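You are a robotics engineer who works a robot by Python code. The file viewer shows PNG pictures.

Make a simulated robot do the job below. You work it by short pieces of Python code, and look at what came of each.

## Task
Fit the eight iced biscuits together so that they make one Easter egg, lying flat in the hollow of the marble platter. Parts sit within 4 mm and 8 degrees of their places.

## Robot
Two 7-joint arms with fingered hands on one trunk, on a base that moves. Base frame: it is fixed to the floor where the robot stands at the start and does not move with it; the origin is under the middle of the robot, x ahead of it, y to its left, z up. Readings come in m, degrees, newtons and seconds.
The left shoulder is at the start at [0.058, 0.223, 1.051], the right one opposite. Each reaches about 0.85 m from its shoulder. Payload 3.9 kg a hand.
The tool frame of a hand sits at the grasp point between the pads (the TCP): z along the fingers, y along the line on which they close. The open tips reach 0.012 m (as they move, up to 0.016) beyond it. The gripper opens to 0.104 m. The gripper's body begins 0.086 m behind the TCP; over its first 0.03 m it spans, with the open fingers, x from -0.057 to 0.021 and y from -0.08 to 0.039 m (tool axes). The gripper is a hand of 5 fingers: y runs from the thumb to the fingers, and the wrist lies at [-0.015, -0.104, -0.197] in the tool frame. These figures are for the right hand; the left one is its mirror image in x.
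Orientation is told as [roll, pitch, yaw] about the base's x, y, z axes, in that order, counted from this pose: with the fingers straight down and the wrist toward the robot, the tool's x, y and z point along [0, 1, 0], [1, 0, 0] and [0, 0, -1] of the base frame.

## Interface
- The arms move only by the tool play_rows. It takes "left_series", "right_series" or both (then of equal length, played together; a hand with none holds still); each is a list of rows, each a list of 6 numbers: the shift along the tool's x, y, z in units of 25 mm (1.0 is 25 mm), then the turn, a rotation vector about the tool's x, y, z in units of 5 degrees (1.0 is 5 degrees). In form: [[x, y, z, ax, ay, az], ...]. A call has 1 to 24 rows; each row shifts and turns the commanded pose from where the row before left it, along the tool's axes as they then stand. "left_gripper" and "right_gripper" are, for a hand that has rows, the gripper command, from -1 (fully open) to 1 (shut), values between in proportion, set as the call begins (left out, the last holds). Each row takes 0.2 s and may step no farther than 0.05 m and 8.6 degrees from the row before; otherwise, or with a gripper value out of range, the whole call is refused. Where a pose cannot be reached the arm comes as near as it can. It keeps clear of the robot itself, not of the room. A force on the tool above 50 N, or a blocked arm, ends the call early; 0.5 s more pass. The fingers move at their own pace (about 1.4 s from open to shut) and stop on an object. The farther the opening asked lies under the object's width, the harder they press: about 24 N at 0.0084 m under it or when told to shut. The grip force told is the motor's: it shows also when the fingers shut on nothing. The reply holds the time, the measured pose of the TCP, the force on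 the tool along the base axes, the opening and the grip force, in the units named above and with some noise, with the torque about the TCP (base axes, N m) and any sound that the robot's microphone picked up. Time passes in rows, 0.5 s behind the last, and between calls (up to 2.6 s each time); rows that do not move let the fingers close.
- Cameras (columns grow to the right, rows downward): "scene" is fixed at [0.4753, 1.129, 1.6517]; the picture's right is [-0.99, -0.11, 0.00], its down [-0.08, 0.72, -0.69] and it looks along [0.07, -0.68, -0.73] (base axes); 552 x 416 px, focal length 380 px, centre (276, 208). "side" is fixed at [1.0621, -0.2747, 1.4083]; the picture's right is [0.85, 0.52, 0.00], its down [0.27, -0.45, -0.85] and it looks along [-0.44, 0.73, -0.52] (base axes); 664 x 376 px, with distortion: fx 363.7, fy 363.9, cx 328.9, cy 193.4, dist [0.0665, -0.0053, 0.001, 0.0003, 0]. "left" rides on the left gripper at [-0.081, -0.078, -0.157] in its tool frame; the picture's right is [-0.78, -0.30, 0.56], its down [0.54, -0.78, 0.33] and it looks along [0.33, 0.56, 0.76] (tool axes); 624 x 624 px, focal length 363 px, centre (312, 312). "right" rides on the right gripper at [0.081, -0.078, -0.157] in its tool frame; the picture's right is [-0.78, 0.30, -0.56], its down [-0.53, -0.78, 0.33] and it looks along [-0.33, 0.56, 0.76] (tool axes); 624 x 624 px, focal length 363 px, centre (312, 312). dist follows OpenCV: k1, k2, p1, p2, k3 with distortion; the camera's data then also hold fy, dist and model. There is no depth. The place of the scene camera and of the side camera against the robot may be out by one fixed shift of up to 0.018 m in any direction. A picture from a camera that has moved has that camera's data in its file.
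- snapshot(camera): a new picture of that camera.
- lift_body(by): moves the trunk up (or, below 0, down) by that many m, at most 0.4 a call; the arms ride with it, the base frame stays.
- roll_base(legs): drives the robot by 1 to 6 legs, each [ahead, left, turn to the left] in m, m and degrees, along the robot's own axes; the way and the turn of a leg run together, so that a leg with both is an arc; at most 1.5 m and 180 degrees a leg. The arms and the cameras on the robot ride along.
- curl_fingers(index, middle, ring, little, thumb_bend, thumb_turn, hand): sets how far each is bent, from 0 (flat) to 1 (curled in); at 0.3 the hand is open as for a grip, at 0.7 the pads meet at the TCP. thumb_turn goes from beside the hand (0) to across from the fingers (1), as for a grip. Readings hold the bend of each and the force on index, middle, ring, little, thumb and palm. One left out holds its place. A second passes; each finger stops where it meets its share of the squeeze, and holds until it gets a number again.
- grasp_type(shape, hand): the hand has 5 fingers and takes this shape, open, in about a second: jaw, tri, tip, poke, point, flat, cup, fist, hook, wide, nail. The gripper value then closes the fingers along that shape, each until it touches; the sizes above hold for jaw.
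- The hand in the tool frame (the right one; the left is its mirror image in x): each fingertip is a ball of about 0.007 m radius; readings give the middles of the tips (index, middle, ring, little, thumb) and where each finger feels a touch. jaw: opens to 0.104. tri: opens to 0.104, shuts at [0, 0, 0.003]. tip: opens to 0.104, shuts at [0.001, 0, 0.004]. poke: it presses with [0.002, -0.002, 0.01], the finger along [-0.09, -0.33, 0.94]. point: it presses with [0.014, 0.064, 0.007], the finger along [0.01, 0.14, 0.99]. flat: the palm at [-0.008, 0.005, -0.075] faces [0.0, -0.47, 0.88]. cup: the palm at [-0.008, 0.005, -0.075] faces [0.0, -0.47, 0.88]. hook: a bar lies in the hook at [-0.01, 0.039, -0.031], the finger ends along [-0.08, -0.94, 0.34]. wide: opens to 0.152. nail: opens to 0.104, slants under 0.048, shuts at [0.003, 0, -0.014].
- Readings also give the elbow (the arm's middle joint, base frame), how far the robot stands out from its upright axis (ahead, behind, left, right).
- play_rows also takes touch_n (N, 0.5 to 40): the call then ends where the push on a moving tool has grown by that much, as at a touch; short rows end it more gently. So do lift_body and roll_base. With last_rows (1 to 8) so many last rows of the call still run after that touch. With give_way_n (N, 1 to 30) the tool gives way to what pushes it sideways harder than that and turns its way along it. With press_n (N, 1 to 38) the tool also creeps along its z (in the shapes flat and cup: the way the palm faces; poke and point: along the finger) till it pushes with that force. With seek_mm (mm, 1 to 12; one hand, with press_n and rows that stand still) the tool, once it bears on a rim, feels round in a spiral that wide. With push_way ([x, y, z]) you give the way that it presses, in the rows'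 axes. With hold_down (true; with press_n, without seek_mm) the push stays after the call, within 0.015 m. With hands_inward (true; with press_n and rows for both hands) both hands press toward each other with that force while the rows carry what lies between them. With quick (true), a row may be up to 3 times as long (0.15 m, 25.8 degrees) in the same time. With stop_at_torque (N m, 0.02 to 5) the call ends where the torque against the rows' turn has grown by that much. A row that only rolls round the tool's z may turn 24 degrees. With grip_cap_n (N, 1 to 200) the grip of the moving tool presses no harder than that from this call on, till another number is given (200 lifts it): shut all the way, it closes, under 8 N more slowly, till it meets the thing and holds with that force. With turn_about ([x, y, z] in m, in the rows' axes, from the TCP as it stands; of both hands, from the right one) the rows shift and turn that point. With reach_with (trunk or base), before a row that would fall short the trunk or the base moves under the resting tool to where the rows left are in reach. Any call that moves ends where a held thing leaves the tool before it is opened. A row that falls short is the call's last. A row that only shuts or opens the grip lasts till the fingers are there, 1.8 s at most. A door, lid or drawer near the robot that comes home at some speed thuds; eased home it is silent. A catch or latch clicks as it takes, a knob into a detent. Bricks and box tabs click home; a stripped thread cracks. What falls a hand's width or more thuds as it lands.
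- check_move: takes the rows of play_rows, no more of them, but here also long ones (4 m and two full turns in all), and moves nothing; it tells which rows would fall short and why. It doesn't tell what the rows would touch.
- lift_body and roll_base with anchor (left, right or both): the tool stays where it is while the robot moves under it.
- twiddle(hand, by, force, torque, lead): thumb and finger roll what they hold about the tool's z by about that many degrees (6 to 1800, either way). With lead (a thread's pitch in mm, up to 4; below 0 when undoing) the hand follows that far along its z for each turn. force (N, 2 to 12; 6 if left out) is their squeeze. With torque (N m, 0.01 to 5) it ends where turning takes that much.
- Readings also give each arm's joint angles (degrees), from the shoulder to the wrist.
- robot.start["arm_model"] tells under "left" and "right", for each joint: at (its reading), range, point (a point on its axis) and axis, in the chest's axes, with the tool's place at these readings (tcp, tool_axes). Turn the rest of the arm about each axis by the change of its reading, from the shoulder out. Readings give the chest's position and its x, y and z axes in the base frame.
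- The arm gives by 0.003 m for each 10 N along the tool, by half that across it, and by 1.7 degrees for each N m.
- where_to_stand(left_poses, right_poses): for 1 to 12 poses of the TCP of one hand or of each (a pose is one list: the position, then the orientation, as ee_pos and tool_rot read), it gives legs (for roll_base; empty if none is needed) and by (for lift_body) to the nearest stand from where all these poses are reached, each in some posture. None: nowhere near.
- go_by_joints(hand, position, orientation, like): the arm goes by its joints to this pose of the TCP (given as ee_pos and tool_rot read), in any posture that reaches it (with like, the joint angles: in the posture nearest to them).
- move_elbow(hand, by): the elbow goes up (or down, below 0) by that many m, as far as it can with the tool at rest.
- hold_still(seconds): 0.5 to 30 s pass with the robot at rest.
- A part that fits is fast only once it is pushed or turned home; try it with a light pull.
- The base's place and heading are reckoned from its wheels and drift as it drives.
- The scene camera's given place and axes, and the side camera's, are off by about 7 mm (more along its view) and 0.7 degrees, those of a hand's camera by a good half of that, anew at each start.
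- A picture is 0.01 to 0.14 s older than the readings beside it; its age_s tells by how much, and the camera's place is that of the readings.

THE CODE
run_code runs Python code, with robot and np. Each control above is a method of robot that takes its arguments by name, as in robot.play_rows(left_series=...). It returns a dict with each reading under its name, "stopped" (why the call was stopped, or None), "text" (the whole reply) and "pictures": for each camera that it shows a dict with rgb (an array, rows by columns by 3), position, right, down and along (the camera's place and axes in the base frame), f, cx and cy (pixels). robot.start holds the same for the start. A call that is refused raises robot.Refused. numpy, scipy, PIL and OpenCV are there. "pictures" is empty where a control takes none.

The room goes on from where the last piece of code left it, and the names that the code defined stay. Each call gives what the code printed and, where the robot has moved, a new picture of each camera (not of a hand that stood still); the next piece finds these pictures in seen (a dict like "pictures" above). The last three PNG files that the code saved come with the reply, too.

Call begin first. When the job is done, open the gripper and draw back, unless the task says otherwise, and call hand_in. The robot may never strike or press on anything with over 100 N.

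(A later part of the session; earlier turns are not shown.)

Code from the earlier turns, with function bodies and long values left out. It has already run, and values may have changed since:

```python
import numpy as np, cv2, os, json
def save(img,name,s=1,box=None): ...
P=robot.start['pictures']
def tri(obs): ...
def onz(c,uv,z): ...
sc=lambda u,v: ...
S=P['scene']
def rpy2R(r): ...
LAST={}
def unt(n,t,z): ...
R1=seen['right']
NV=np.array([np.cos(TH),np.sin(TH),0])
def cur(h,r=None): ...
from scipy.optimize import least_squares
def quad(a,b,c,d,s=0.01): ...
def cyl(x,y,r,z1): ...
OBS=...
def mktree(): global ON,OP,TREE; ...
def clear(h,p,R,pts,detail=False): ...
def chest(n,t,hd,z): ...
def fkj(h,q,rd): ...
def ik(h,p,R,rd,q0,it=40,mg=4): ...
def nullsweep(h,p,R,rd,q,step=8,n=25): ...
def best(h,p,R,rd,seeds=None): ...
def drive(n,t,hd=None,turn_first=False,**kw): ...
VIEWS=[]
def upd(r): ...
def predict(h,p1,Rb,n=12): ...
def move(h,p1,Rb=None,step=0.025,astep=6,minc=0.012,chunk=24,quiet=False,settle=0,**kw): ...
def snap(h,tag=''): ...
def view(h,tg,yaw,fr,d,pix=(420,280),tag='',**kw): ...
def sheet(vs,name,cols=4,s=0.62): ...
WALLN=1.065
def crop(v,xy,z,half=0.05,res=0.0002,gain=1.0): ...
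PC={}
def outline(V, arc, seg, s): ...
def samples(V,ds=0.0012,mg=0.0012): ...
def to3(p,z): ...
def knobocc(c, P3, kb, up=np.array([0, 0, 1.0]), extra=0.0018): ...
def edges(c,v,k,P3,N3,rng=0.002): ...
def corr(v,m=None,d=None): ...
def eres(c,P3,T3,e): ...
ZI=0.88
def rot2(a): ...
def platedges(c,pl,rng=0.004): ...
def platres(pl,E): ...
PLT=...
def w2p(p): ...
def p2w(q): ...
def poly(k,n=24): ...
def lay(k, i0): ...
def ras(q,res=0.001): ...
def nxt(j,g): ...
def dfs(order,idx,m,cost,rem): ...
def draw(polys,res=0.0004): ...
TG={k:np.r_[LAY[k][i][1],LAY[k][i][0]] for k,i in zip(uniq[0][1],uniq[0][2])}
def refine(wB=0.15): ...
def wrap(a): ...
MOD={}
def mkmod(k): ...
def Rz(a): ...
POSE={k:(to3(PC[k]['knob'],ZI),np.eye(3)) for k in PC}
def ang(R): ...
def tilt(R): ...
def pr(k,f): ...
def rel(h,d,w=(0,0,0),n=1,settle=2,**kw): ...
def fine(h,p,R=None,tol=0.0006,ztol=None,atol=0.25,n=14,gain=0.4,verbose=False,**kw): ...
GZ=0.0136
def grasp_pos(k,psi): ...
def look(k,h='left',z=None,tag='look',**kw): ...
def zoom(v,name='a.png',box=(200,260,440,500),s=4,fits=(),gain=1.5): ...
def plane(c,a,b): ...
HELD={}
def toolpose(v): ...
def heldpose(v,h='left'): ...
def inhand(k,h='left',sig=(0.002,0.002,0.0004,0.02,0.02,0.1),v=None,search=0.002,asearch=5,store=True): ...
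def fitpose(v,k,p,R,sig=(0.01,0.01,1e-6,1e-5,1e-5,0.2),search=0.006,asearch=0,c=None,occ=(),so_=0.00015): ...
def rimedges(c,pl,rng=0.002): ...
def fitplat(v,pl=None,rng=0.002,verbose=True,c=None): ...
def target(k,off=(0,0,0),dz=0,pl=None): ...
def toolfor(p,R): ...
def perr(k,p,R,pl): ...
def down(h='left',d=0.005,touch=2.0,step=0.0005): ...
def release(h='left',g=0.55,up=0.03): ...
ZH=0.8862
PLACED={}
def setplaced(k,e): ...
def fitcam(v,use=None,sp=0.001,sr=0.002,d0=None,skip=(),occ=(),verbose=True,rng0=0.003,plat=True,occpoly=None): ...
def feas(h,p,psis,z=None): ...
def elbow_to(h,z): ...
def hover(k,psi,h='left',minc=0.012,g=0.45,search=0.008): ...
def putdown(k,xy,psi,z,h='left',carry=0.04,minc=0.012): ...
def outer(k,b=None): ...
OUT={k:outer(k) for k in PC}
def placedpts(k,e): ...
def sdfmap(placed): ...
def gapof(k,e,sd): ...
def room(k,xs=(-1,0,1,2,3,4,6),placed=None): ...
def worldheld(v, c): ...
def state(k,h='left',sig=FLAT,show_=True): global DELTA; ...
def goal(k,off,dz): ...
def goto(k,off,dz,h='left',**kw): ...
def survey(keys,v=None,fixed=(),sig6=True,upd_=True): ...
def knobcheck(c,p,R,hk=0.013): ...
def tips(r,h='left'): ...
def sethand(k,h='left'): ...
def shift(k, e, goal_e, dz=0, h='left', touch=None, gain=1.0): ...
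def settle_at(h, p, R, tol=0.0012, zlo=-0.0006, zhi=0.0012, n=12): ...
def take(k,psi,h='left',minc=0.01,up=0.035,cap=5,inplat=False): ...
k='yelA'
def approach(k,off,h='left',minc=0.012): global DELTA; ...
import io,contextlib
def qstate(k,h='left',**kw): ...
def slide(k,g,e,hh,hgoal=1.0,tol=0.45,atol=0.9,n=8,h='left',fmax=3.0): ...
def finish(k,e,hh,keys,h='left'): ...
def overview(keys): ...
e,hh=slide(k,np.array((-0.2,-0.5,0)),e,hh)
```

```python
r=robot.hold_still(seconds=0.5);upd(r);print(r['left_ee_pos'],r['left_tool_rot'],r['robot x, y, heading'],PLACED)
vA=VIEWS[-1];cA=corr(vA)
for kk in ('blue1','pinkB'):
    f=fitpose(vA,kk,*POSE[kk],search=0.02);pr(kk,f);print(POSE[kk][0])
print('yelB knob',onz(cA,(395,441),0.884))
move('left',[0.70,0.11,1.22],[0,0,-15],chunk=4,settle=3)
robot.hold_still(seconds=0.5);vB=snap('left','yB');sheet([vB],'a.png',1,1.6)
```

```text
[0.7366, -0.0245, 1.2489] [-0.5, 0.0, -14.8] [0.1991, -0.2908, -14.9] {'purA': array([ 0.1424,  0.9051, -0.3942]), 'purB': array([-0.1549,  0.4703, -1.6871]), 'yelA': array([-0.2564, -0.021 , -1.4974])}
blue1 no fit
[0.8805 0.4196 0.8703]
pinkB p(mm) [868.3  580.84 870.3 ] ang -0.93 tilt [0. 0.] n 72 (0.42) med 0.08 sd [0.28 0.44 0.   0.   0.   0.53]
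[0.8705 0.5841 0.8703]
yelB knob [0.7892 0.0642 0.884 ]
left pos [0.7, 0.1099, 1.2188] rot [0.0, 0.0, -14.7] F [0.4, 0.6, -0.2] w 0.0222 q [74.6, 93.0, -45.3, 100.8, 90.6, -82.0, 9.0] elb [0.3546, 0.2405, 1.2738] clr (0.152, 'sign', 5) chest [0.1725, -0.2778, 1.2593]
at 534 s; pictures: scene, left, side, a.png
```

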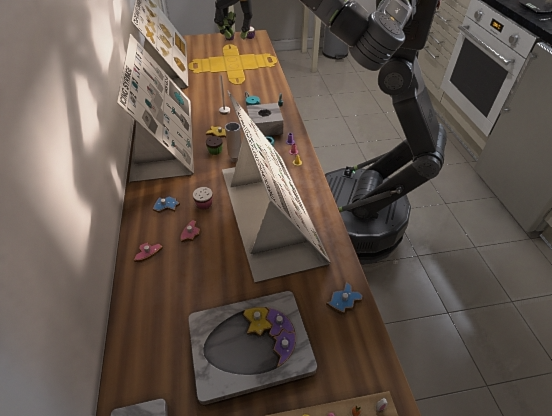

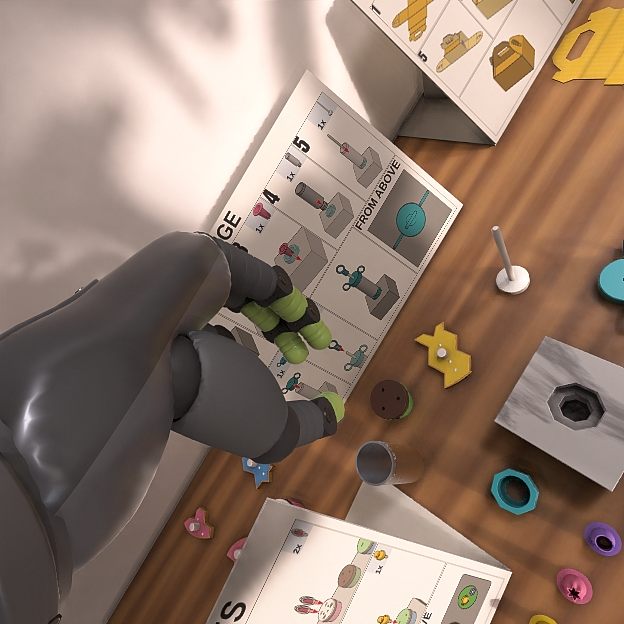

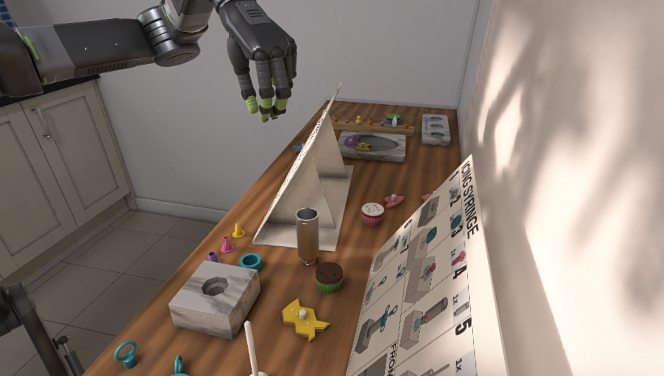

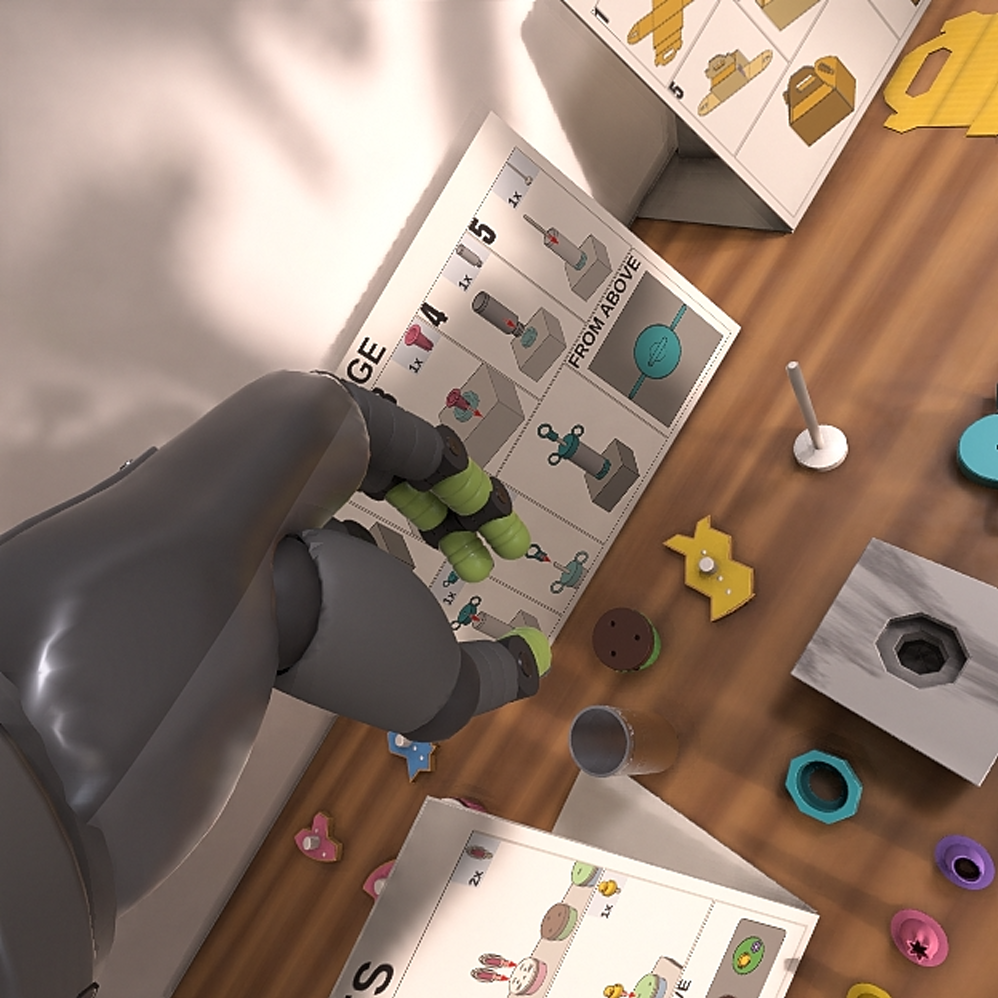

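```python
cB=corr(vB);q_=lambda a:(a[0]/1.6,a[1]/1.6)
T_={}
for n,a,b in [('knob',(632,705),(707,565)),('plunger',(693,556),(794,367)),('plbase',(739,596),(820,447)),('tube',(512,904),(600,741)),('choc',(553,775),(623,639)),('blk1',(774,711),(873,538)),('blk2',(695,837),(792,674)),('blk3',(851,975),(979,781)),('s2BR',(674,461),(742,328)),('s2TR',(425,280),(492,111))]:
    p,e_=tri([(cA,q_(a)),(cB,q_(b))]);T_[n]=p;print(n,p,np.round(e_[0]*1000,1))
print('sign TR',onz(cB,q_((427,796)),1.137),'BR',onz(cB,q_((819,914)),0.87),'s2BL',onz(cA,q_((463,810)),0.865))
OBS['tube']=cyl(*T_['tube'][:2],0.022,T_['tube'][2]+0.003);OBS['cupC']=cyl(*T_['choc'][:2],0.026,T_['choc'][2]+0.003)
OBS['plunger']=np.vstack([cyl(*T_['plunger'][:2],0.006,T_['plunger'][2]+0.005),cyl(*T_['plunger'][:2],0.018,0.88)])
OBS['block']=quad(T_['blk1'],T_['blk2'],T_['blk3'],T_['blk3']+T_['blk1']-T_['blk2'])
a_=onz(cA,q_((463,810)),0.865);OBS['sign2']=quad(a_,T_['s2BR'],T_['s2TR'],a_+T_['s2TR']-T_['s2BR'])
OBS['cupW']=cyl(0.7687,0.3977,0.027,0.905)
mktree()
kb=onz(cB,q_((707,565)),0.8838);print(kb)
f=fitpose(vB,'yelB',np.r_[kb[:2],ZI],np.eye(3),search=0.004,asearch=10);pr('yelB',f)
POSE['yelB']=(f['p'],f['R'])
for ps in (-30,-20,-10,0,10):
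    p=POSE['yelB'][0]+[0,0,GZ];q,ok=ik('left',p,rpy2R([0,0,ps]),LAST,LAST['left_joint angles']);o=[]
    for qq in sorted(nullsweep('left',p,rpy2R([0,0,ps]),LAST,q,step=14,n=12),key=lambda x:fkj('left',x,LAST)[2][3][2])[::3]:
        pp,RR,pts,_=fkj('left',qq,LAST);cl=clear('left',pp,RR,pts,True);o.append('z%.2f:%d%s%d'%(pts[3][2],cl[0]*1000,cl[1][:4],cl[2]))
    print(ps,' '.join(o),predict('left',p,rpy2R([0,0,ps])))
```

```text
knob [0.7903 0.0646 0.8809] 0.2
plunger [ 0.8004 -0.0694  1.0063] 1.0
plbase [ 0.8005 -0.0696  0.8725] 0.2
tube [0.7147 0.1978 0.9813] 0.4
choc [0.7877 0.1591 0.8947] 0.4
blk1 [ 0.7104 -0.0284  0.9169] 0.0
blk2 [0.681  0.0773 0.9142] 0.9
blk3 [0.5772 0.0448 0.9234] 0.2
s2BR [ 0.9408 -0.1211  0.8712] 1.0
s2TR [ 1.0826 -0.0795  1.129 ] 0.2
sign TR [0.7054 0.2292 1.137 ] BR [0.5695 0.1789 0.87  ] s2BL [0.8294 0.2783 0.865 ]
[0.7889 0.0645 0.8838]
yelB p(mm) [791.05  64.16 870.3 ] ang -1.13 tilt [-0. -0.] n 184 (0.77) med 0.23 sd [0.13 0.13 0.   0.   0.   0.23]
-30 z1.00:35tube1 z1.02:35tube1 z1.09:35tube1 z1.16:35tube1 z1.20:35tube1 z1.23:35tube1 z1.26:35tube1 (True, (0.035, 'tube', 1), array([ 50.,  74., -71.,  78.,  95., -33., -19.]))
-20 z0.99:41bloc18 z1.02:41tube1 z1.09:41tube1 z1.16:41tube1 z1.20:41tube1 z1.23:41tube1 z1.27:41tube1 (True, (0.041, 'tube', 1), array([ 51.,  75., -72.,  83.,  79., -32.,   5.]))
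-10 z0.98:35cupC5 z1.01:35cupC5 z1.09:35cupC5 z1.16:35cupC5 z1.20:35cupC5 z1.23:35cupC5 z1.27:35cupC5 (True, (0.035, 'cupC', 5), array([ 50.,  75., -72.,  86.,  63., -34.,  28.]))
0 z0.97:29cupC5 z1.01:29cupC5 z1.08:29cupC5 z1.15:29cupC5 z1.20:29cupC5 z1.23:29cupC5 z1.27:29cupC5 (True, (0.029, 'cupC', 5), array([ 50.,  74., -71.,  89.,  51., -40.,  47.]))
10 z0.97:23cupC5 z1.00:23cupC5 z1.07:23cupC5 z1.15:23cupC5 z1.19:23cupC5 z1.23:23cupC5 z1.27:23cupC5 (True, (0.023, 'cupC', 5), array([ 50.,  73., -71.,  91.,  44., -47.,  62.]))
at 534 s; pictures: none, as the robot has not moved
```

```python
k='yelB';psi=-15
p=grasp_pos(k,psi)
move('left',np.r_[p[:2],1.16],[0,0,psi],chunk=3,minc=0.03)
move('left',np.r_[p[:2],0.99],[0,0,psi],chunk=3,minc=0.03,settle=2,touch_n=5)
v,f=look(k,search=0.008,asearch=5)
v,f=hover(k,psi,minc=0.025)
pr('6d',fitpose(v,k,*POSE[k],search=0,sig=(0.005,0.005,0.005,0.05,0.05,0.1)))
zoom(v,fits=[(k,POSE[k])],gain=1)
```

```text
left pos [0.7887, 0.0653, 1.1595] rot [-0.1, 0.1, -15.3] F [0.5, 0.1, -0.3] w 0.0222 q [70.6, 77.8, -48.2, 91.0, 79.3, -76.5, 10.2] elb [0.4342, 0.2086, 1.2434] clr (0.169, 'sign', 7) chest [0.1728, -0.2781, 1.2593]
left pos [0.7889, 0.0632, 0.9919] rot [0.1, -0.3, -14.8] F [-0.6, -0.7, -0.5] w 0.0222 q [51.3, 80.5, -58.2, 93.0, 74.1, -47.3, 15.6] elb [0.4115, 0.2165, 1.2255] clr (0.09, 'sign', 0) chest [0.1725, -0.2775, 1.2613]
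yelB p(mm) [789.92  63.64 870.3 ] ang -0.62 tilt [-0. -0.] n 234 (0.98) med 0.38 sd [0.07 0.07 0.   0.   0.   0.15]
left pos [0.7903, 0.0651, 0.9369] rot [0.0, 0.2, -14.9] F [0.2, 0.2, 1.3] w 0.0267 q [46.5, 77.5, -60.4, 89.3, 71.6, -40.8, 15.8] elb [0.4202, 0.2101, 1.2057] clr (0.074, 'tube', 2) chest [0.1724, -0.2776, 1.2613]
yelB p(mm) [792.02  64.5  870.3 ] ang -1.02 tilt [-0. -0.] n 188 (0.79) med 0.52 sd [0.08 0.08 0.   0.   0.   0.15]
6d p(mm) [789.37  62.74 876.3 ] ang -0.91 tilt [ 0.75 -0.86] n 191 (0.80) med 0.30 sd [0.51 0.31 1.1  0.52 0.6  0.25]
at 548 s; pictures: scene, left, side, a.png
```

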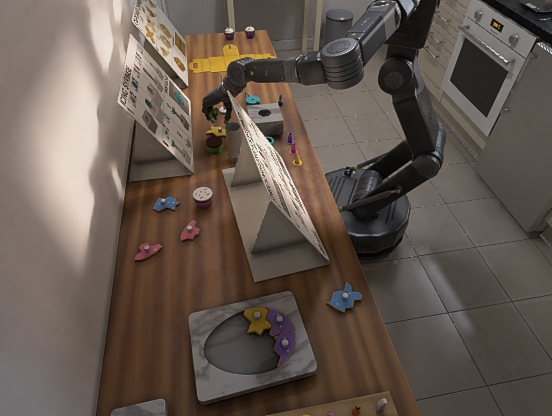

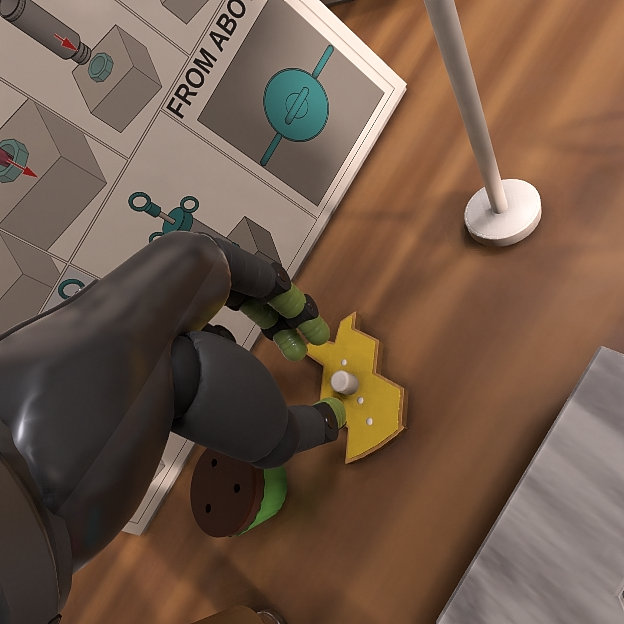

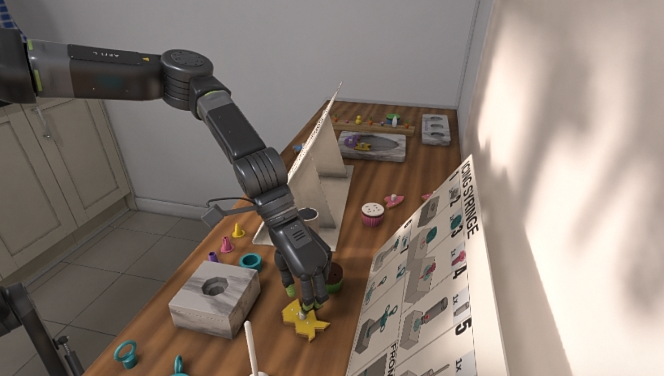

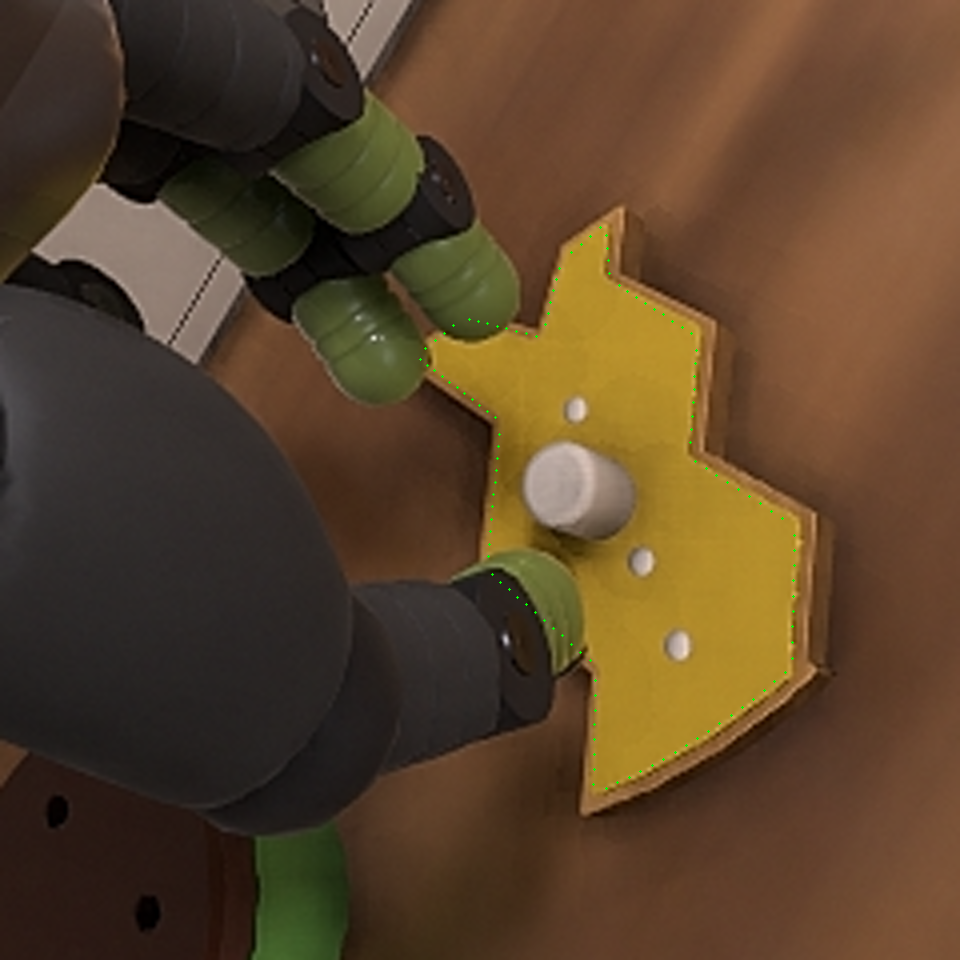

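```python
def refit_model(k,obs,z):
    # obs: list of (view, camera, (p,R)); outline and per-view planar pose are solved together
    V0=PC[k]['V']-PC[k]['knob'];n=len(V0);x=np.r_[V0.ravel(),PC[k]['arc'],np.concatenate([np.r_[o[2][0][:2],np.radians(ang(o[2][1]))] for o in obs])];x0=x.copy()
    for rg in (0.002,0.0012,0.0008):
        V=x[:2*n].reshape(n,2);arc=x[2*n:2*n+3];seg,s=samples(V,0.0008,0.0012);p,nn=outline(V,arc,seg,s);M=[]
        for j,(v,c,_) in enumerate(obs):
            y=x[2*n+3+3*j:][:3];R=rot2(y[2]);Pw=to3(p@R.T+y[:2],z);e=edges(c,v,k,Pw,to3(nn@R.T,0),rg)
            ok=np.isfinite(e[:,0])&~knobocc(c,Pw,np.r_[y[:2],z]);M.append((seg[ok],s[ok],e[ok]))
        def f(x):
            V=x[:2*n].reshape(n,2);arc=x[2*n:2*n+3];out=[]
            for j,(v,c,_) in enumerate(obs):
                y=x[2*n+3+3*j:][:3];R=rot2(y[2]);p,nn=outline(V,arc,M[j][0],M[j][1]);nn=nn@R.T
                r=eres(c,to3(p@R.T+y[:2],z),to3(np.c_[nn[:,1],-nn[:,0]],0),M[j][2])/0.3;out.append(np.sign(r)*np.sqrt(np.log1p(r*r)))
            return np.r_[np.concatenate(out),(V-V0).ravel()/0.003,(arc-x0[2*n:2*n+3])/0.01]
        so=least_squares(f,x,x_scale=0.001);x=so.x
    print('refit med px',np.median(abs(so.fun))*0.3,[len(m[0]) for m in M])
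    V=x[:2*n].reshape(n,2);ps=[(np.r_[x[2*n+3+3*j:][:2],z],Rz(x[2*n+3+3*j+2])) for j in range(len(obs))]
    PC[k]['V']=V+PC[k]['knob'];PC[k]['arc']=x[2*n:2*n+3].copy();mkmod(k);OUT[k]=outer(k);return ps
lv=[v for v in VIEWS if v['tag']=='look'][-2:]
obs=[(v,corr(v),(lambda f:(f['p'],f['R']))(fitpose(v,k,*POSE[k]))) for v in lv]
ps=refit_model(k,obs,ZI)
kc=[knobcheck(o[1],*p_) for o,p_ in zip(obs,ps)];print(kc,[p_[0] for p_ in ps])
dk=np.mean([a[0] for a in kc],0)/1000;PC[k]['knob']=PC[k]['knob']+dk;mkmod(k);OUT[k]=outer(k)
TGold={a:b.copy() for a,b in TG.items()}
refine(wB=0.7)
for a in TG: print(a,np.round((TG[a]-TGold[a])*[1000,1000,57.3],2))
for a in PLACED: setplaced(a,PLACED[a]-(TG[a]-TGold[a])*[1000,1000,180/np.pi])
v,f=look(k,search=0.003)
v,f=take(k,psi,up=0.05,minc=0.02);zoom(v,fits=[(k,(f['p'],f['R']))],gain=1)
```

```text
refit med px 0.11892108217819444 [308, 256]
[(array([-1.75,  0.32]), np.float64(6.3), 40), (array([-1.4 ,  0.51]), np.float64(6.23), 40)] [array([0.7903, 0.0637, 0.8703]), array([0.7925, 0.0644, 0.8703])]
gap icing-icing 0.004466037497413837 icing-rimtop 0.0024279894581764713 rms 0.10945411690385641
pinkA [0.26 0.04 0.09]
blue2 [ 0.33 -0.01  0.1 ]
yelA [ 0.41 -0.34  0.37]
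purB [ 0.2  -0.63  0.82]
purA [-0.62 -0.58  1.07]
yelB [-0.02  1.29 -0.17]
blue1 [ 0.28  0.03 -0.03]
pinkB [ 0.23  0.01 -0.02]
yelB p(mm) [790.91  64.98 870.3 ] ang -1.40 tilt [-0.  0.] n 207 (0.82) med 0.12 sd [0.05 0.05 0.   0.   0.   0.1 ]
at knob (array([ 0.3,  0.6, -0.5]), 2)
grip 0.0022 ([[-9.2, 7.9, 4.4], [8.9, 7.3, 3.2], [0.0, -12.0, 2.5]], [2.7, 2.6, 5.2]) [-0.6, 0.2, 0.6]
yelB p(mm) [788.47  64.88 869.84] ang -0.21 tilt [-0.  0.] n 141 (0.56) med 0.15 sd [0.19 0.14 0.36 0.   0.   0.12]
in tool [-0.65  0.26 13.43]
([[-8.2, 9.1, 3.7], [8.6, 7.2, 4.7], [0.0, -12.0, 2.5]], [3.7, 3.2, 5.3])
yelB p(mm) [786.85  65.07 920.03] ang 0.06 tilt [-0.01  0.03] n 149 (0.59) med 0.36 sd [0.06 0.07 0.   0.   0.   0.13]
  in tool mm [-0.54  0.14 13.43] change mm [ 0.11 -0.12 -0.  ] deg [-0.   -0.   -0.31]
at 557 s; pictures: scene, left, side, a.png
```

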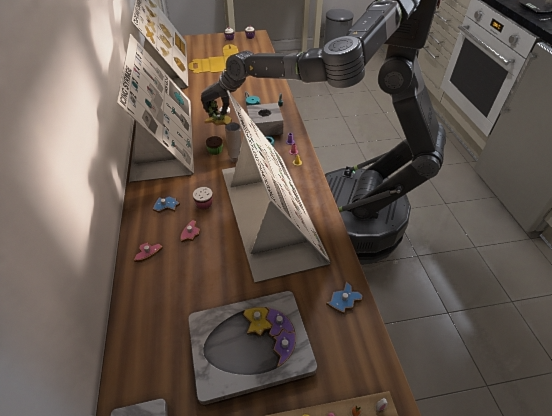

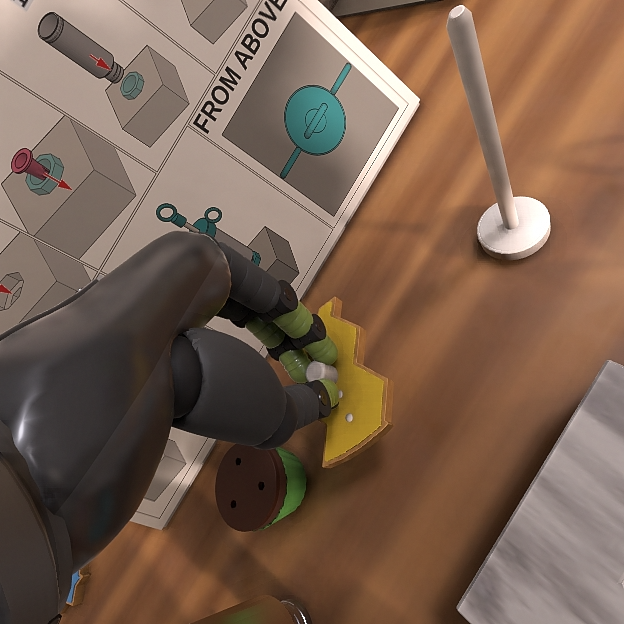

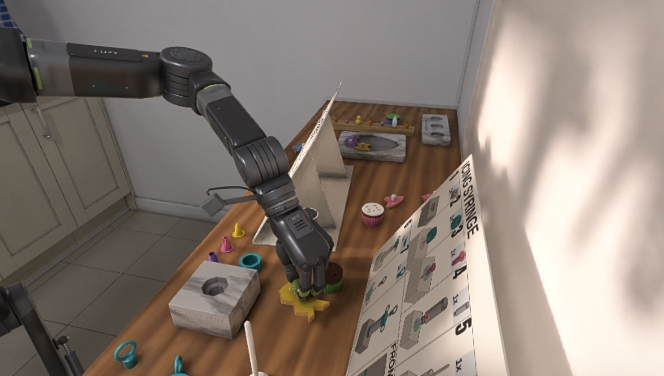

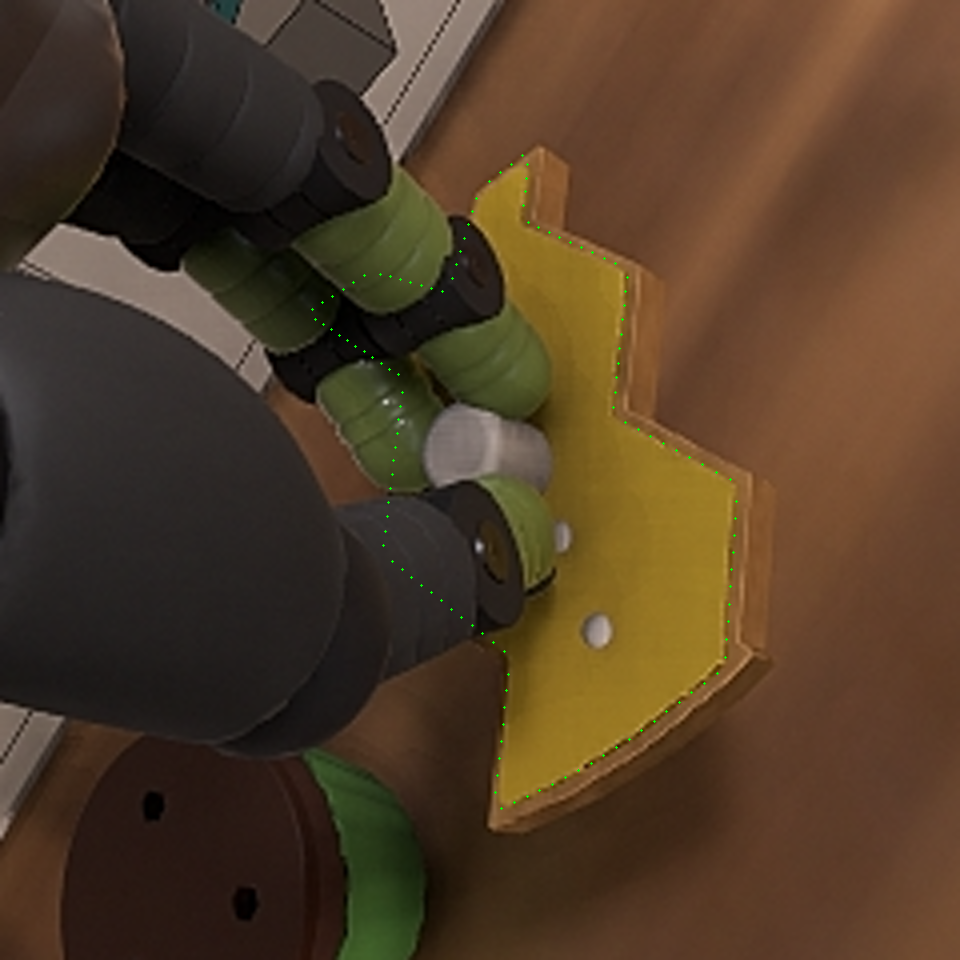

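```python
p=cur('left')[0]
move('left',np.r_[p[:2],1.16],step=0.015,chunk=6,minc=0.02)
move('left',[0.737,-0.02,1.25],[0,0,-15],step=0.015,chunk=6,minc=0.02,settle=2)
if LAST['left_elbow'][2]<1.245: elbow_to('left',1.27)
v,f=inhand(k,sig=(0.002,0.002,0.001,0.05,0.05,0.1));print(tips(LAST),LAST['left_elbow'])
if f is not None and f['frac']>0.3 and LAST['left_elbow'][2]>1.235:
    r=drive(0.11,0.47);r=drive(0.24,0.47);print(tips(r))
```

```text
left pos [0.7875, 0.0653, 1.1616] rot [-0.3, 0.2, -14.6] F [-0.3, -0.2, -0.3] w 0.0025 q [70.9, 78.2, -48.6, 91.6, 79.3, -76.5, 11.3] elb [0.4306, 0.2081, 1.2458] clr (0.169, 'sign', 7) chest [0.1738, -0.2776, 1.2606]
left pos [0.7369, -0.0198, 1.2507] rot [0.4, 0.2, -15.1] F [-0.5, 0.3, 0.6] w 0.0025 q [82.9, 69.8, -44.4, 102.7, 76.6, -96.4, 26.2] elb [0.4711, 0.183, 1.2599] clr (0.206, 'sign', 17) chest [0.1738, -0.2778, 1.2606]
yelB p(mm) [ 737.41  -20.85 1236.79] ang 0.12 tilt [ 1.5  -0.77] n 137 (0.54) med 0.16 sd [0.39 0.23 0.7  0.48 0.46 0.2 ]
  in tool mm [-0.55  0.17 14.15] change mm [-0.01  0.03  0.72] deg [ 1.84 -0.28 -0.44]
([[-7.9, 7.9, 3.4], [8.6, 7.2, 4.7], [0.0, -12.0, 2.5]], [3.7, 3.1, 5.1]) [0.4711, 0.183, 1.2599]
stopped: None
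left pos [0.5124, 0.753, 1.25] rot [0.3, -0.1, -15.1] F [0.3, -0.8, -0.3] w 0.0025 gf 5.0 q [83.1, 69.4, -44.4, 102.9, 76.5, -96.7, 26.6] elb [0.2515, 0.9558, 1.2604]
right pos [0.2749, 0.4451, 1.3923] rot [-0.1, 0.1, -15.4] F [-0.6, 0.2, 0.0] w 0.1037 gf 0.1 q [129.3, 8.7, -64.6, 96.9, -84.2, 115.3, -89.9] elb [0.1591, 0.1726, 1.4718]
{'time_s': 569.6, 'robot x, y, heading': [-0.025, 0.4841, -15.3], 'chest position': [-0.0519, 0.4995, 1.2606], 'stands out': [0.495, 0.316, 0.603, 0.312], 'trunk travel left (down, up)': [-0.374, 0.017]} [[0.9646, -0.2637, -0.0011], [0.2637, 0.9646, -0.0041], [0.0021, 0.0037, 1.0]]
base nt [0.1119 0.4717 0.    ]
stopped: None
left pos [0.6396, 0.7857, 1.2494] rot [0.3, 0.2, -15.3] F [-0.3, 0.5, 0.4] w 0.002 gf 5.7 q [83.0, 69.6, -44.4, 102.8, 76.6, -96.5, 26.4] elb [0.3714, 0.9947, 1.2594]
right pos [0.3996, 0.4771, 1.3912] rot [-0.1, 0.2, -15.5] F [0.1, 0.3, -0.4] w 0.1037 gf 0.0 q [129.3, 8.4, -64.6, 96.7, -84.2, 115.3, -89.9] elb [0.2836, 0.2099, 1.4743]
{'time_s': 571.6, 'robot x, y, heading': [0.0972, 0.5241, -15.3], 'chest position': [0.0748, 0.5321, 1.2606], 'stands out': [0.497, 0.315, 0.601, 0.314], 'trunk travel left (down, up)': [-0.374, 0.017]} [[0.964, -0.2658, -0.0024], [0.2658, 0.964, -0.0021], [0.0029, 0.0014, 1.0]]
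base nt [0.2404 0.4758 0.    ]
([[-7.9, 7.9, 3.4], [8.6, 7.2, 4.7], [0.0, -12.0, 2.5]], [3.6, 3.2, 5.2])
at 572 s; pictures: scene, right, left, side
```

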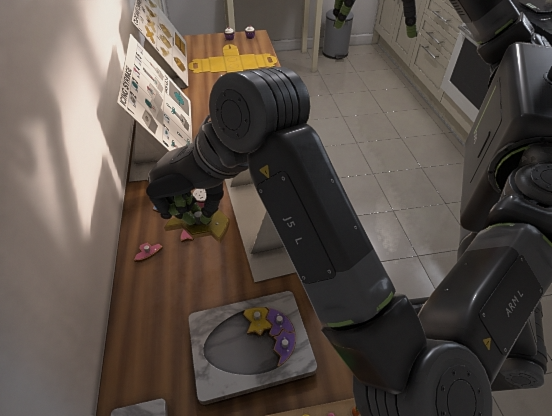

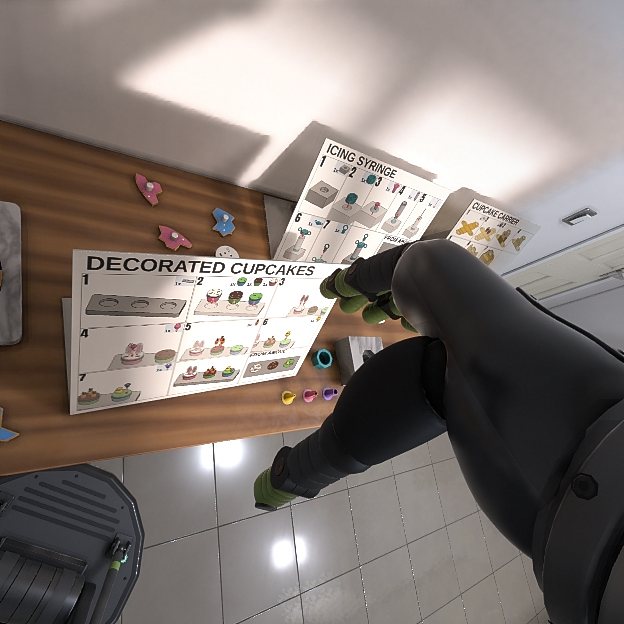

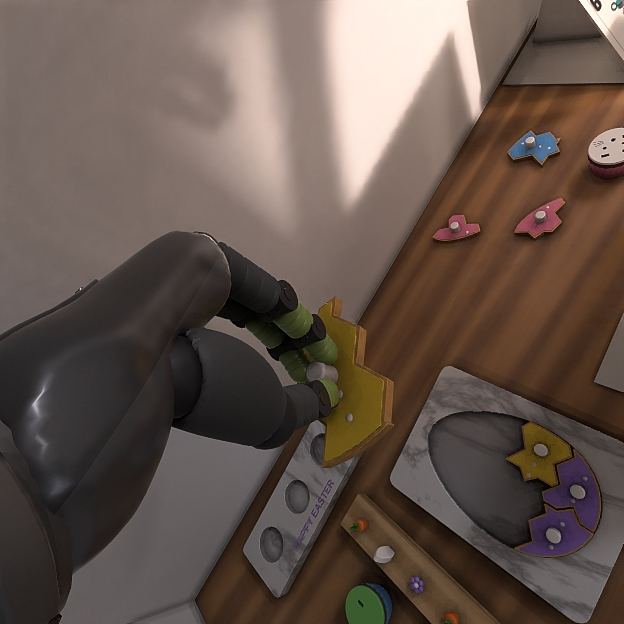

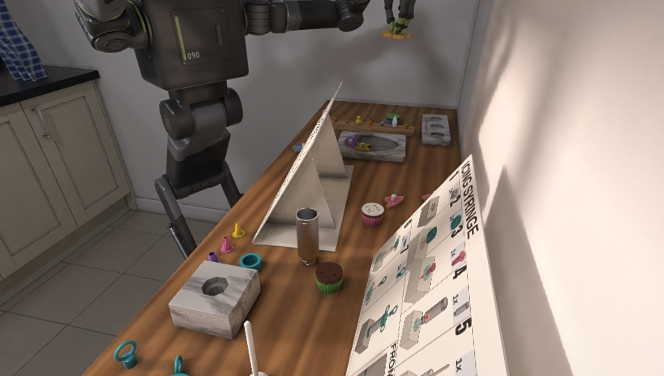

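```python
def apply_T(a,t):
    global PLT,WALLN
    R=rot2(a);PLT[:2]=R@PLT[:2]+t;PLT[2]+=a
    for kk in POSE: POSE[kk]=(np.r_[R@POSE[kk][0][:2]+t,POSE[kk][0][2]],Rz(a)@POSE[kk][1])
    for kk in OBS: OBS[kk]=np.c_[OBS[kk][:,:2]@R.T+t,OBS[kk][:,2]]
    w=unt(WALLN,0.3,0)[:2];WALLN=float((R@w+t)@NV[:2]);mktree()
def register(v,keys,search=0.02):
    A=[];B=[]
    for kk in keys:
        f=fitpose(v,kk,*POSE[kk],search=search,asearch=2.5,sig=(0.03,0.03,1e-6,1e-5,1e-5,0.2))
        if f is None or f['frac']<0.55: print(kk,'not used');continue
        print(kk,np.round((f['p']-POSE[kk][0])[:2]*1000,1),round(wrap(ang(f['R'])-ang(POSE[kk][1])),2))
        A.append(MOD[kk][0][::10]@POSE[kk][1].T+POSE[kk][0]);B.append(MOD[kk][0][::10]@f['R'].T+f['p'])
    A=np.vstack(A)[:,:2];B=np.vstack(B)[:,:2];a0=A-A.mean(0);b0=B-B.mean(0)
    a=np.arctan2((a0[:,0]*b0[:,1]-a0[:,1]*b0[:,0]).sum(),(a0*b0).sum());t=B.mean(0)-rot2(a)@A.mean(0)
    print('frame turn',round(np.degrees(a),2),'shift',np.round((B.mean(0)-A.mean(0))*1000,1));apply_T(a,t);print('wall',WALLN)
move('left',[0.64,0.80,1.08],[0,0,-25],step=0.015,chunk=6,settle=2)
robot.hold_still(seconds=0.5);v=snap('left','reg');register(v,['purA','purB','pinkA','pinkB'])
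c,d=fitcam(v,rng0=0.004)
sd=sdfmap(PLACED)
bestp=max((gapof(k,((x-TG[k][0])*1000,(y-TG[k][1])*1000,a),sd),x,y,a) for x in np.arange(0.02,0.05,0.002) for y in np.arange(-0.01,0.02,0.002) for a in (-10,0,10));print(bestp)
```

```text
left pos [0.6405, 0.8009, 1.0819] rot [0.2, -0.1, -24.7] F [-0.3, -0.5, -0.3] w 0.002 q [57.4, 83.2, -50.7, 109.0, 78.1, -62.0, 17.0] elb [0.3061, 1.0313, 1.2407] clr (0.123, 'sign_b', 8) chest [0.0743, 0.5322, 1.2606]
purA [6.7 3. ] -0.37
purB [6.4 2.8] -0.52
pinkA [ 6.  -0.7] -0.43
pinkB [ 6.7 -1. ] -0.56
frame turn -0.46 shift [6.5 1. ]
wall 1.070289188258689
cam d mm [ 0.75 -0.45 -1.17] deg [-0.02 -0.    0.  ] [125, 52, ('purA', 150), ('purB', 127), ('yelA', 188)] med px 0.14
(np.float32(4.9548693), np.float64(0.03399999999999999), np.float64(0.004), 10)
at 577 s; pictures: scene, left, side
```

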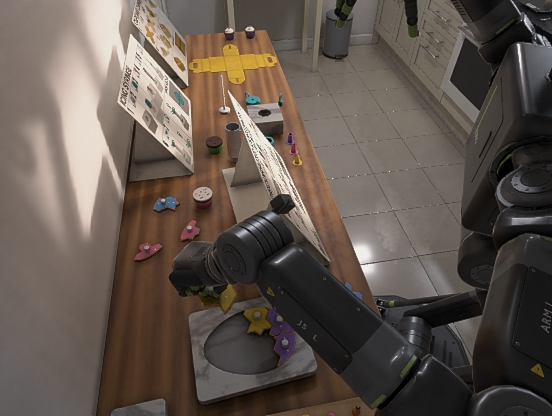

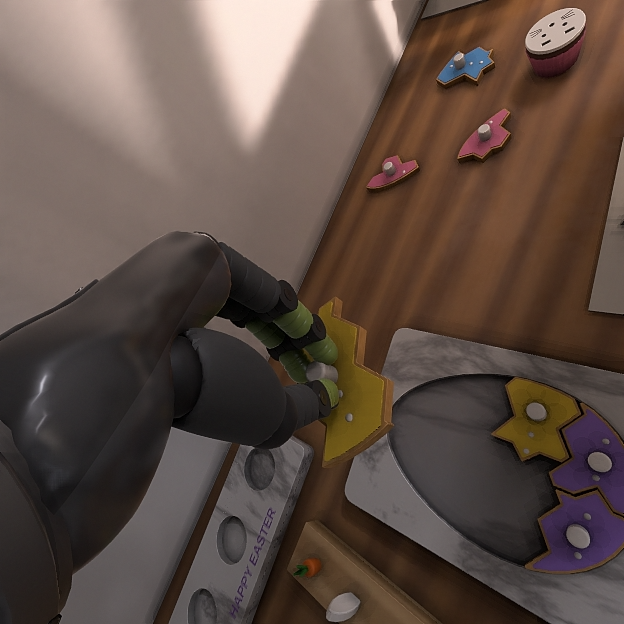

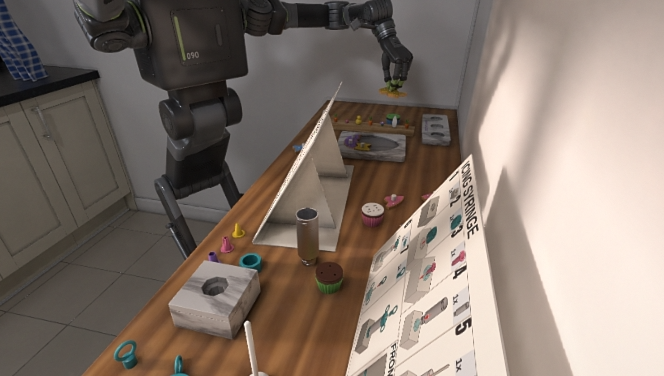

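```python
off=((0.034-TG[k][0])*1000,(0.004-TG[k][1])*1000,10)
v,e,hh=approach(k,off)
shift(k,e,off,dz=10-hh);v,e,hh=qstate(k);print(gapof(k,e,sd))
if gapof(k,e,sd)>2:
    down(d=(hh+1.5)/1000,touch=2.0,step=0.0007);v,e,hh=qstate(k)
    if hh<2:
        POSE[k]=target(k,e,0,PLT);release()
        tv=[]
        for tg,yaw,fr,d_,pix in [(np.r_[p2w([0.01,0]),ZH],-40,1.0,0.25,(440,230)),(np.r_[p2w([0.01,0]),ZH],-10,1.0,0.25,(450,230))]:
            view('left',tg,yaw,fr,d_,pix,'top',quiet=True);robot.hold_still(seconds=0.5);tv.append(snap('left','top'))
        sheet(tv,'a.png',2,1.2)
```

```text
left pos [0.6177, 0.811, 0.929] rot [0.0, -1.6, -62.2] F [0.4, 0.6, -1.2] w 0.002 q [40.2, 79.6, -56.6, 92.3, 111.3, -45.6, -51.3] elb [0.3066, 1.0269, 1.2098] clr (0.091, 'rack', 7) chest [0.0748, 0.5326, 1.2606]
yelB p(mm) [615.01 809.66 900.76] ang -47.23 tilt [ 0.06 -0.04] n 133 (0.53) med 0.19 sd [0.07 0.06 0.   0.   0.   0.13]
  in tool mm [-0.18  0.31 14.15] change mm [0.37 0.14 0.  ] deg [-0.    0.01 -0.26]
cam d mm [ 1.24 -0.64 -0.46] deg [ 0.01 -0.06 -0.22] [131, 17, ('purA', 170), ('purB', 166), ('yelA', 179)] med px 0.19
  ERR [ 56.67 -26.86   9.72] height 14.20 F [-0.3, 0.0, -0.7] [3.7, 3.2, 0.1, 0.1, 5.1]
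  ERR [ 58.5  -24.71  10.14] h 9.5 F [0.3, -0.7, -0.2] in tool [-0.1  0.3 14.2]
4.652798
down: None [0.6149, 0.8124, 0.8982] [0.0, -0.2, 0.4]
  ERR [ 58.26 -25.01  10.14] h -1.3 F [-0.7, -0.4, -0.2] in tool [-0.   0.4 14.2]
open 0.0246 [0.1, 0.0, 0.0, 0.0, 0.0, 0.0] [-0.2, -1.0, 0.0]
left pos [0.6153, 0.813, 0.9303] rot [0.0, -1.6, -62.2] F [0.9, -0.2, -0.2] w 0.0246 q [43.5, 80.7, -60.6, 92.8, 112.9, -44.9, -52.0] elb [0.3105, 1.0302, 1.2141] clr (0.088, 'rack', 7) chest [0.0741, 0.5326, 1.2579]
at 598 s; pictures: scene, left, side, a.png
```

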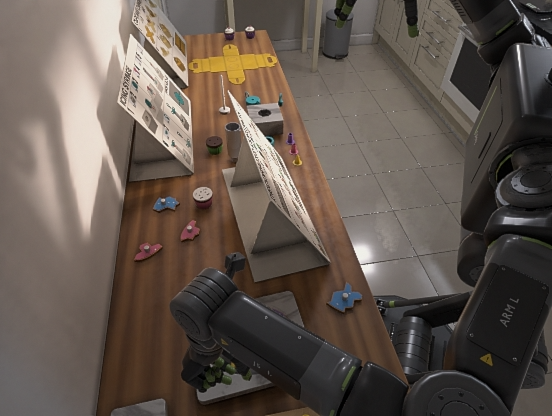

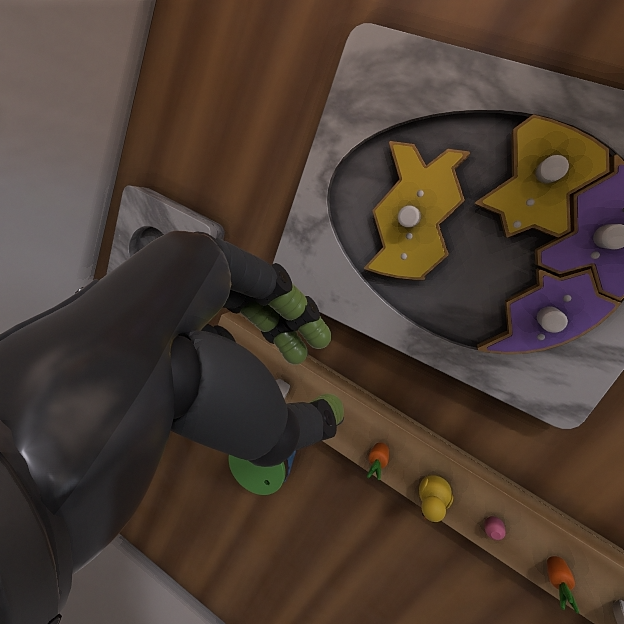

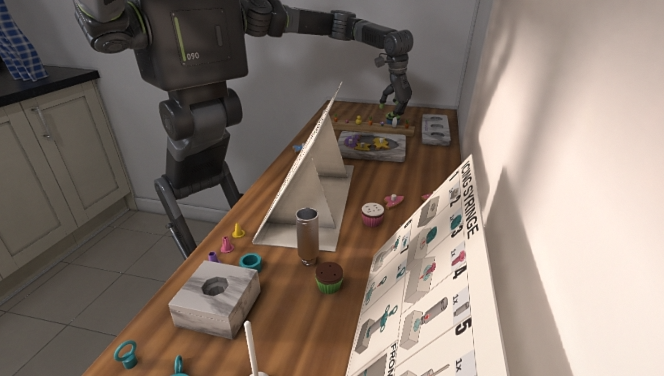

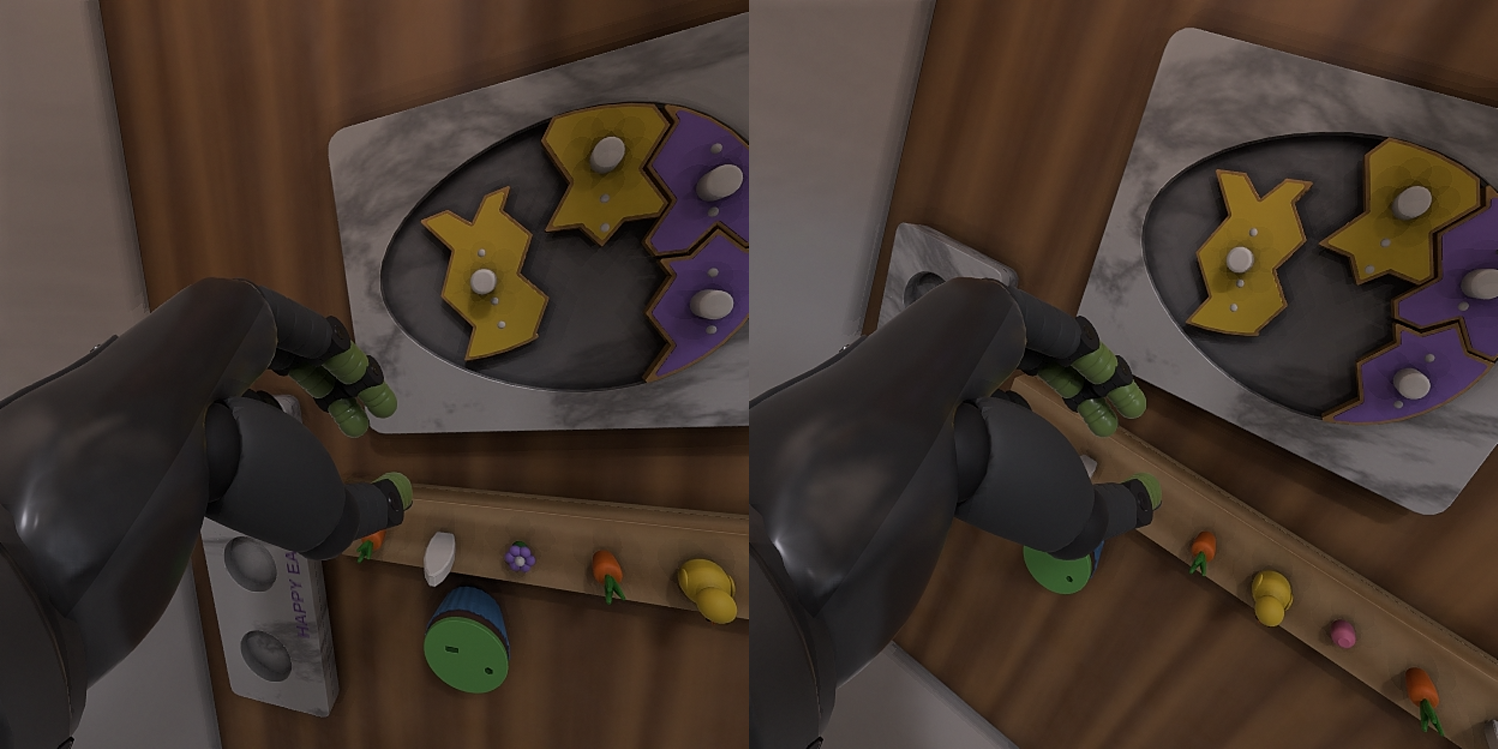

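```python
obs=[]
for v in tv:
    pl_=fitplat(v);c,d=fitcam(v,use=[]);f=fitpose(v,k,*POSE[k],c=c,asearch=5);pr(k,f);obs.append((v,c,(f['p'],f['R'])))
ps=refit_model(k,obs,ZH)
kc=[knobcheck(o[1],*p_) for o,p_ in zip(obs,ps)];print(kc)
dk=np.mean([a[0] for a in kc],0)/1000;PC[k]['knob']=PC[k]['knob']+dk;mkmod(k);OUT[k]=outer(k)
TGprev={a:b.copy() for a,b in TG.items()}
refine(wB=1.0)
for a in TG: print(a,np.round((TG[a]-TGold[a])*[1000,1000,57.3],2))
for a in PLACED: setplaced(a,PLACED[a]-(TG[a]-TGprev[a])*[1000,1000,180/np.pi])
v,c,out=overview(['purA','purB','yelA'])
f=fitpose(v,k,*POSE[k],c=c,asearch=5);pr(k,f);POSE[k]=(f['p'],f['R'])
sd=room('yelB',xs=(-1,0,0.5,1,1.5,2,3))
```

```text
platter shift mm [-1.02 -0.55] deg 0.06 n 143 75 med 0.08 sd [0.09 0.07] 0.06
cam d mm [ 0.74  0.43 -0.13] deg [ 0.02 -0.07 -0.05] [143, 57] med px 0.1
yelB p(mm) [616.11 811.52 886.2 ] ang -47.19 tilt [-0. -0.] n 230 (0.91) med 0.16 sd [0.04 0.05 0.   0.   0.   0.08]
platter shift mm [-0.64  0.95] deg 0.11 n 147 72 med 0.12 sd [0.08 0.07] 0.07
cam d mm [ 0.35 -0.74  0.39] deg [-0.06 -0.04 -0.05] [147, 57] med px 0.1
yelB p(mm) [616.14 811.57 886.2 ] ang -47.25 tilt [ 0. -0.] n 226 (0.89) med 0.15 sd [0.04 0.05 0.   0.   0.   0.08]
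refit med px 0.06756171854566093 [293, 285]
[(array([0.35, 0.13]), np.float64(6.47), 64), (array([0.4 , 0.12]), np.float64(6.48), 56)]
gap icing-icing 0.00443792408789474 icing-rimtop 0.002537315466065203 rms 0.1027042581490495
pinkA [ 0.04 -0.04 -0.1 ]
blue2 [ 0.1   0.02 -0.02]
yelA [ 0.18 -0.17  0.19]
purB [ 0.13 -0.3   0.43]
purA [-0.3  -0.32  0.57]
yelB [ 0.28  1.01 -0.32]
blue1 [ 0.3   0.02 -0.31]
pinkB [ 0.16 -0.12 -0.16]
cam d mm [ 0.52 -1.01 -0.35] deg [-0.06 -0.   -0.07] [159, 38] med px 0.11
  purA err [ 0.4   1.19 -0.87] frac 0.98 med 0.08 | 6d: dz 0.1(1.3) tilt [-0.9  0.2]
  purB err [-0.28  0.79 -2.1 ] frac 0.99 med 0.14 | 6d: dz -0.3(1.3) tilt [2.1 1.6]
  yelA err [-0.43  0.19 -1.67] frac 0.81 med 0.09 | 6d: dz -0.0(1.5) tilt [ 0.1 -0.8]
yelB p(mm) [616.49 811.36 886.2 ] ang -46.92 tilt [-0. -0.] n 207 (0.83) med 0.12 sd [0.05 0.06 0.   0.   0.   0.1 ]
x -1 best gap -0.85 at y 0.4 ang 0.0
x 0 best gap -0.01 at y 0.4 ang 0.0
x 0.5 best gap 0.35 at y 0.4 ang 0.0
x 1 best gap 0.44 at y 0.2 ang -0.5
x 1.5 best gap 0.55 at y 0.2 ang -1.0
x 2 best gap 0.53 at y 0.4 ang -1.5
x 3 best gap 0.46 at y 0.4 ang -3.0
at 600 s; pictures: scene, left, side, a.png
```

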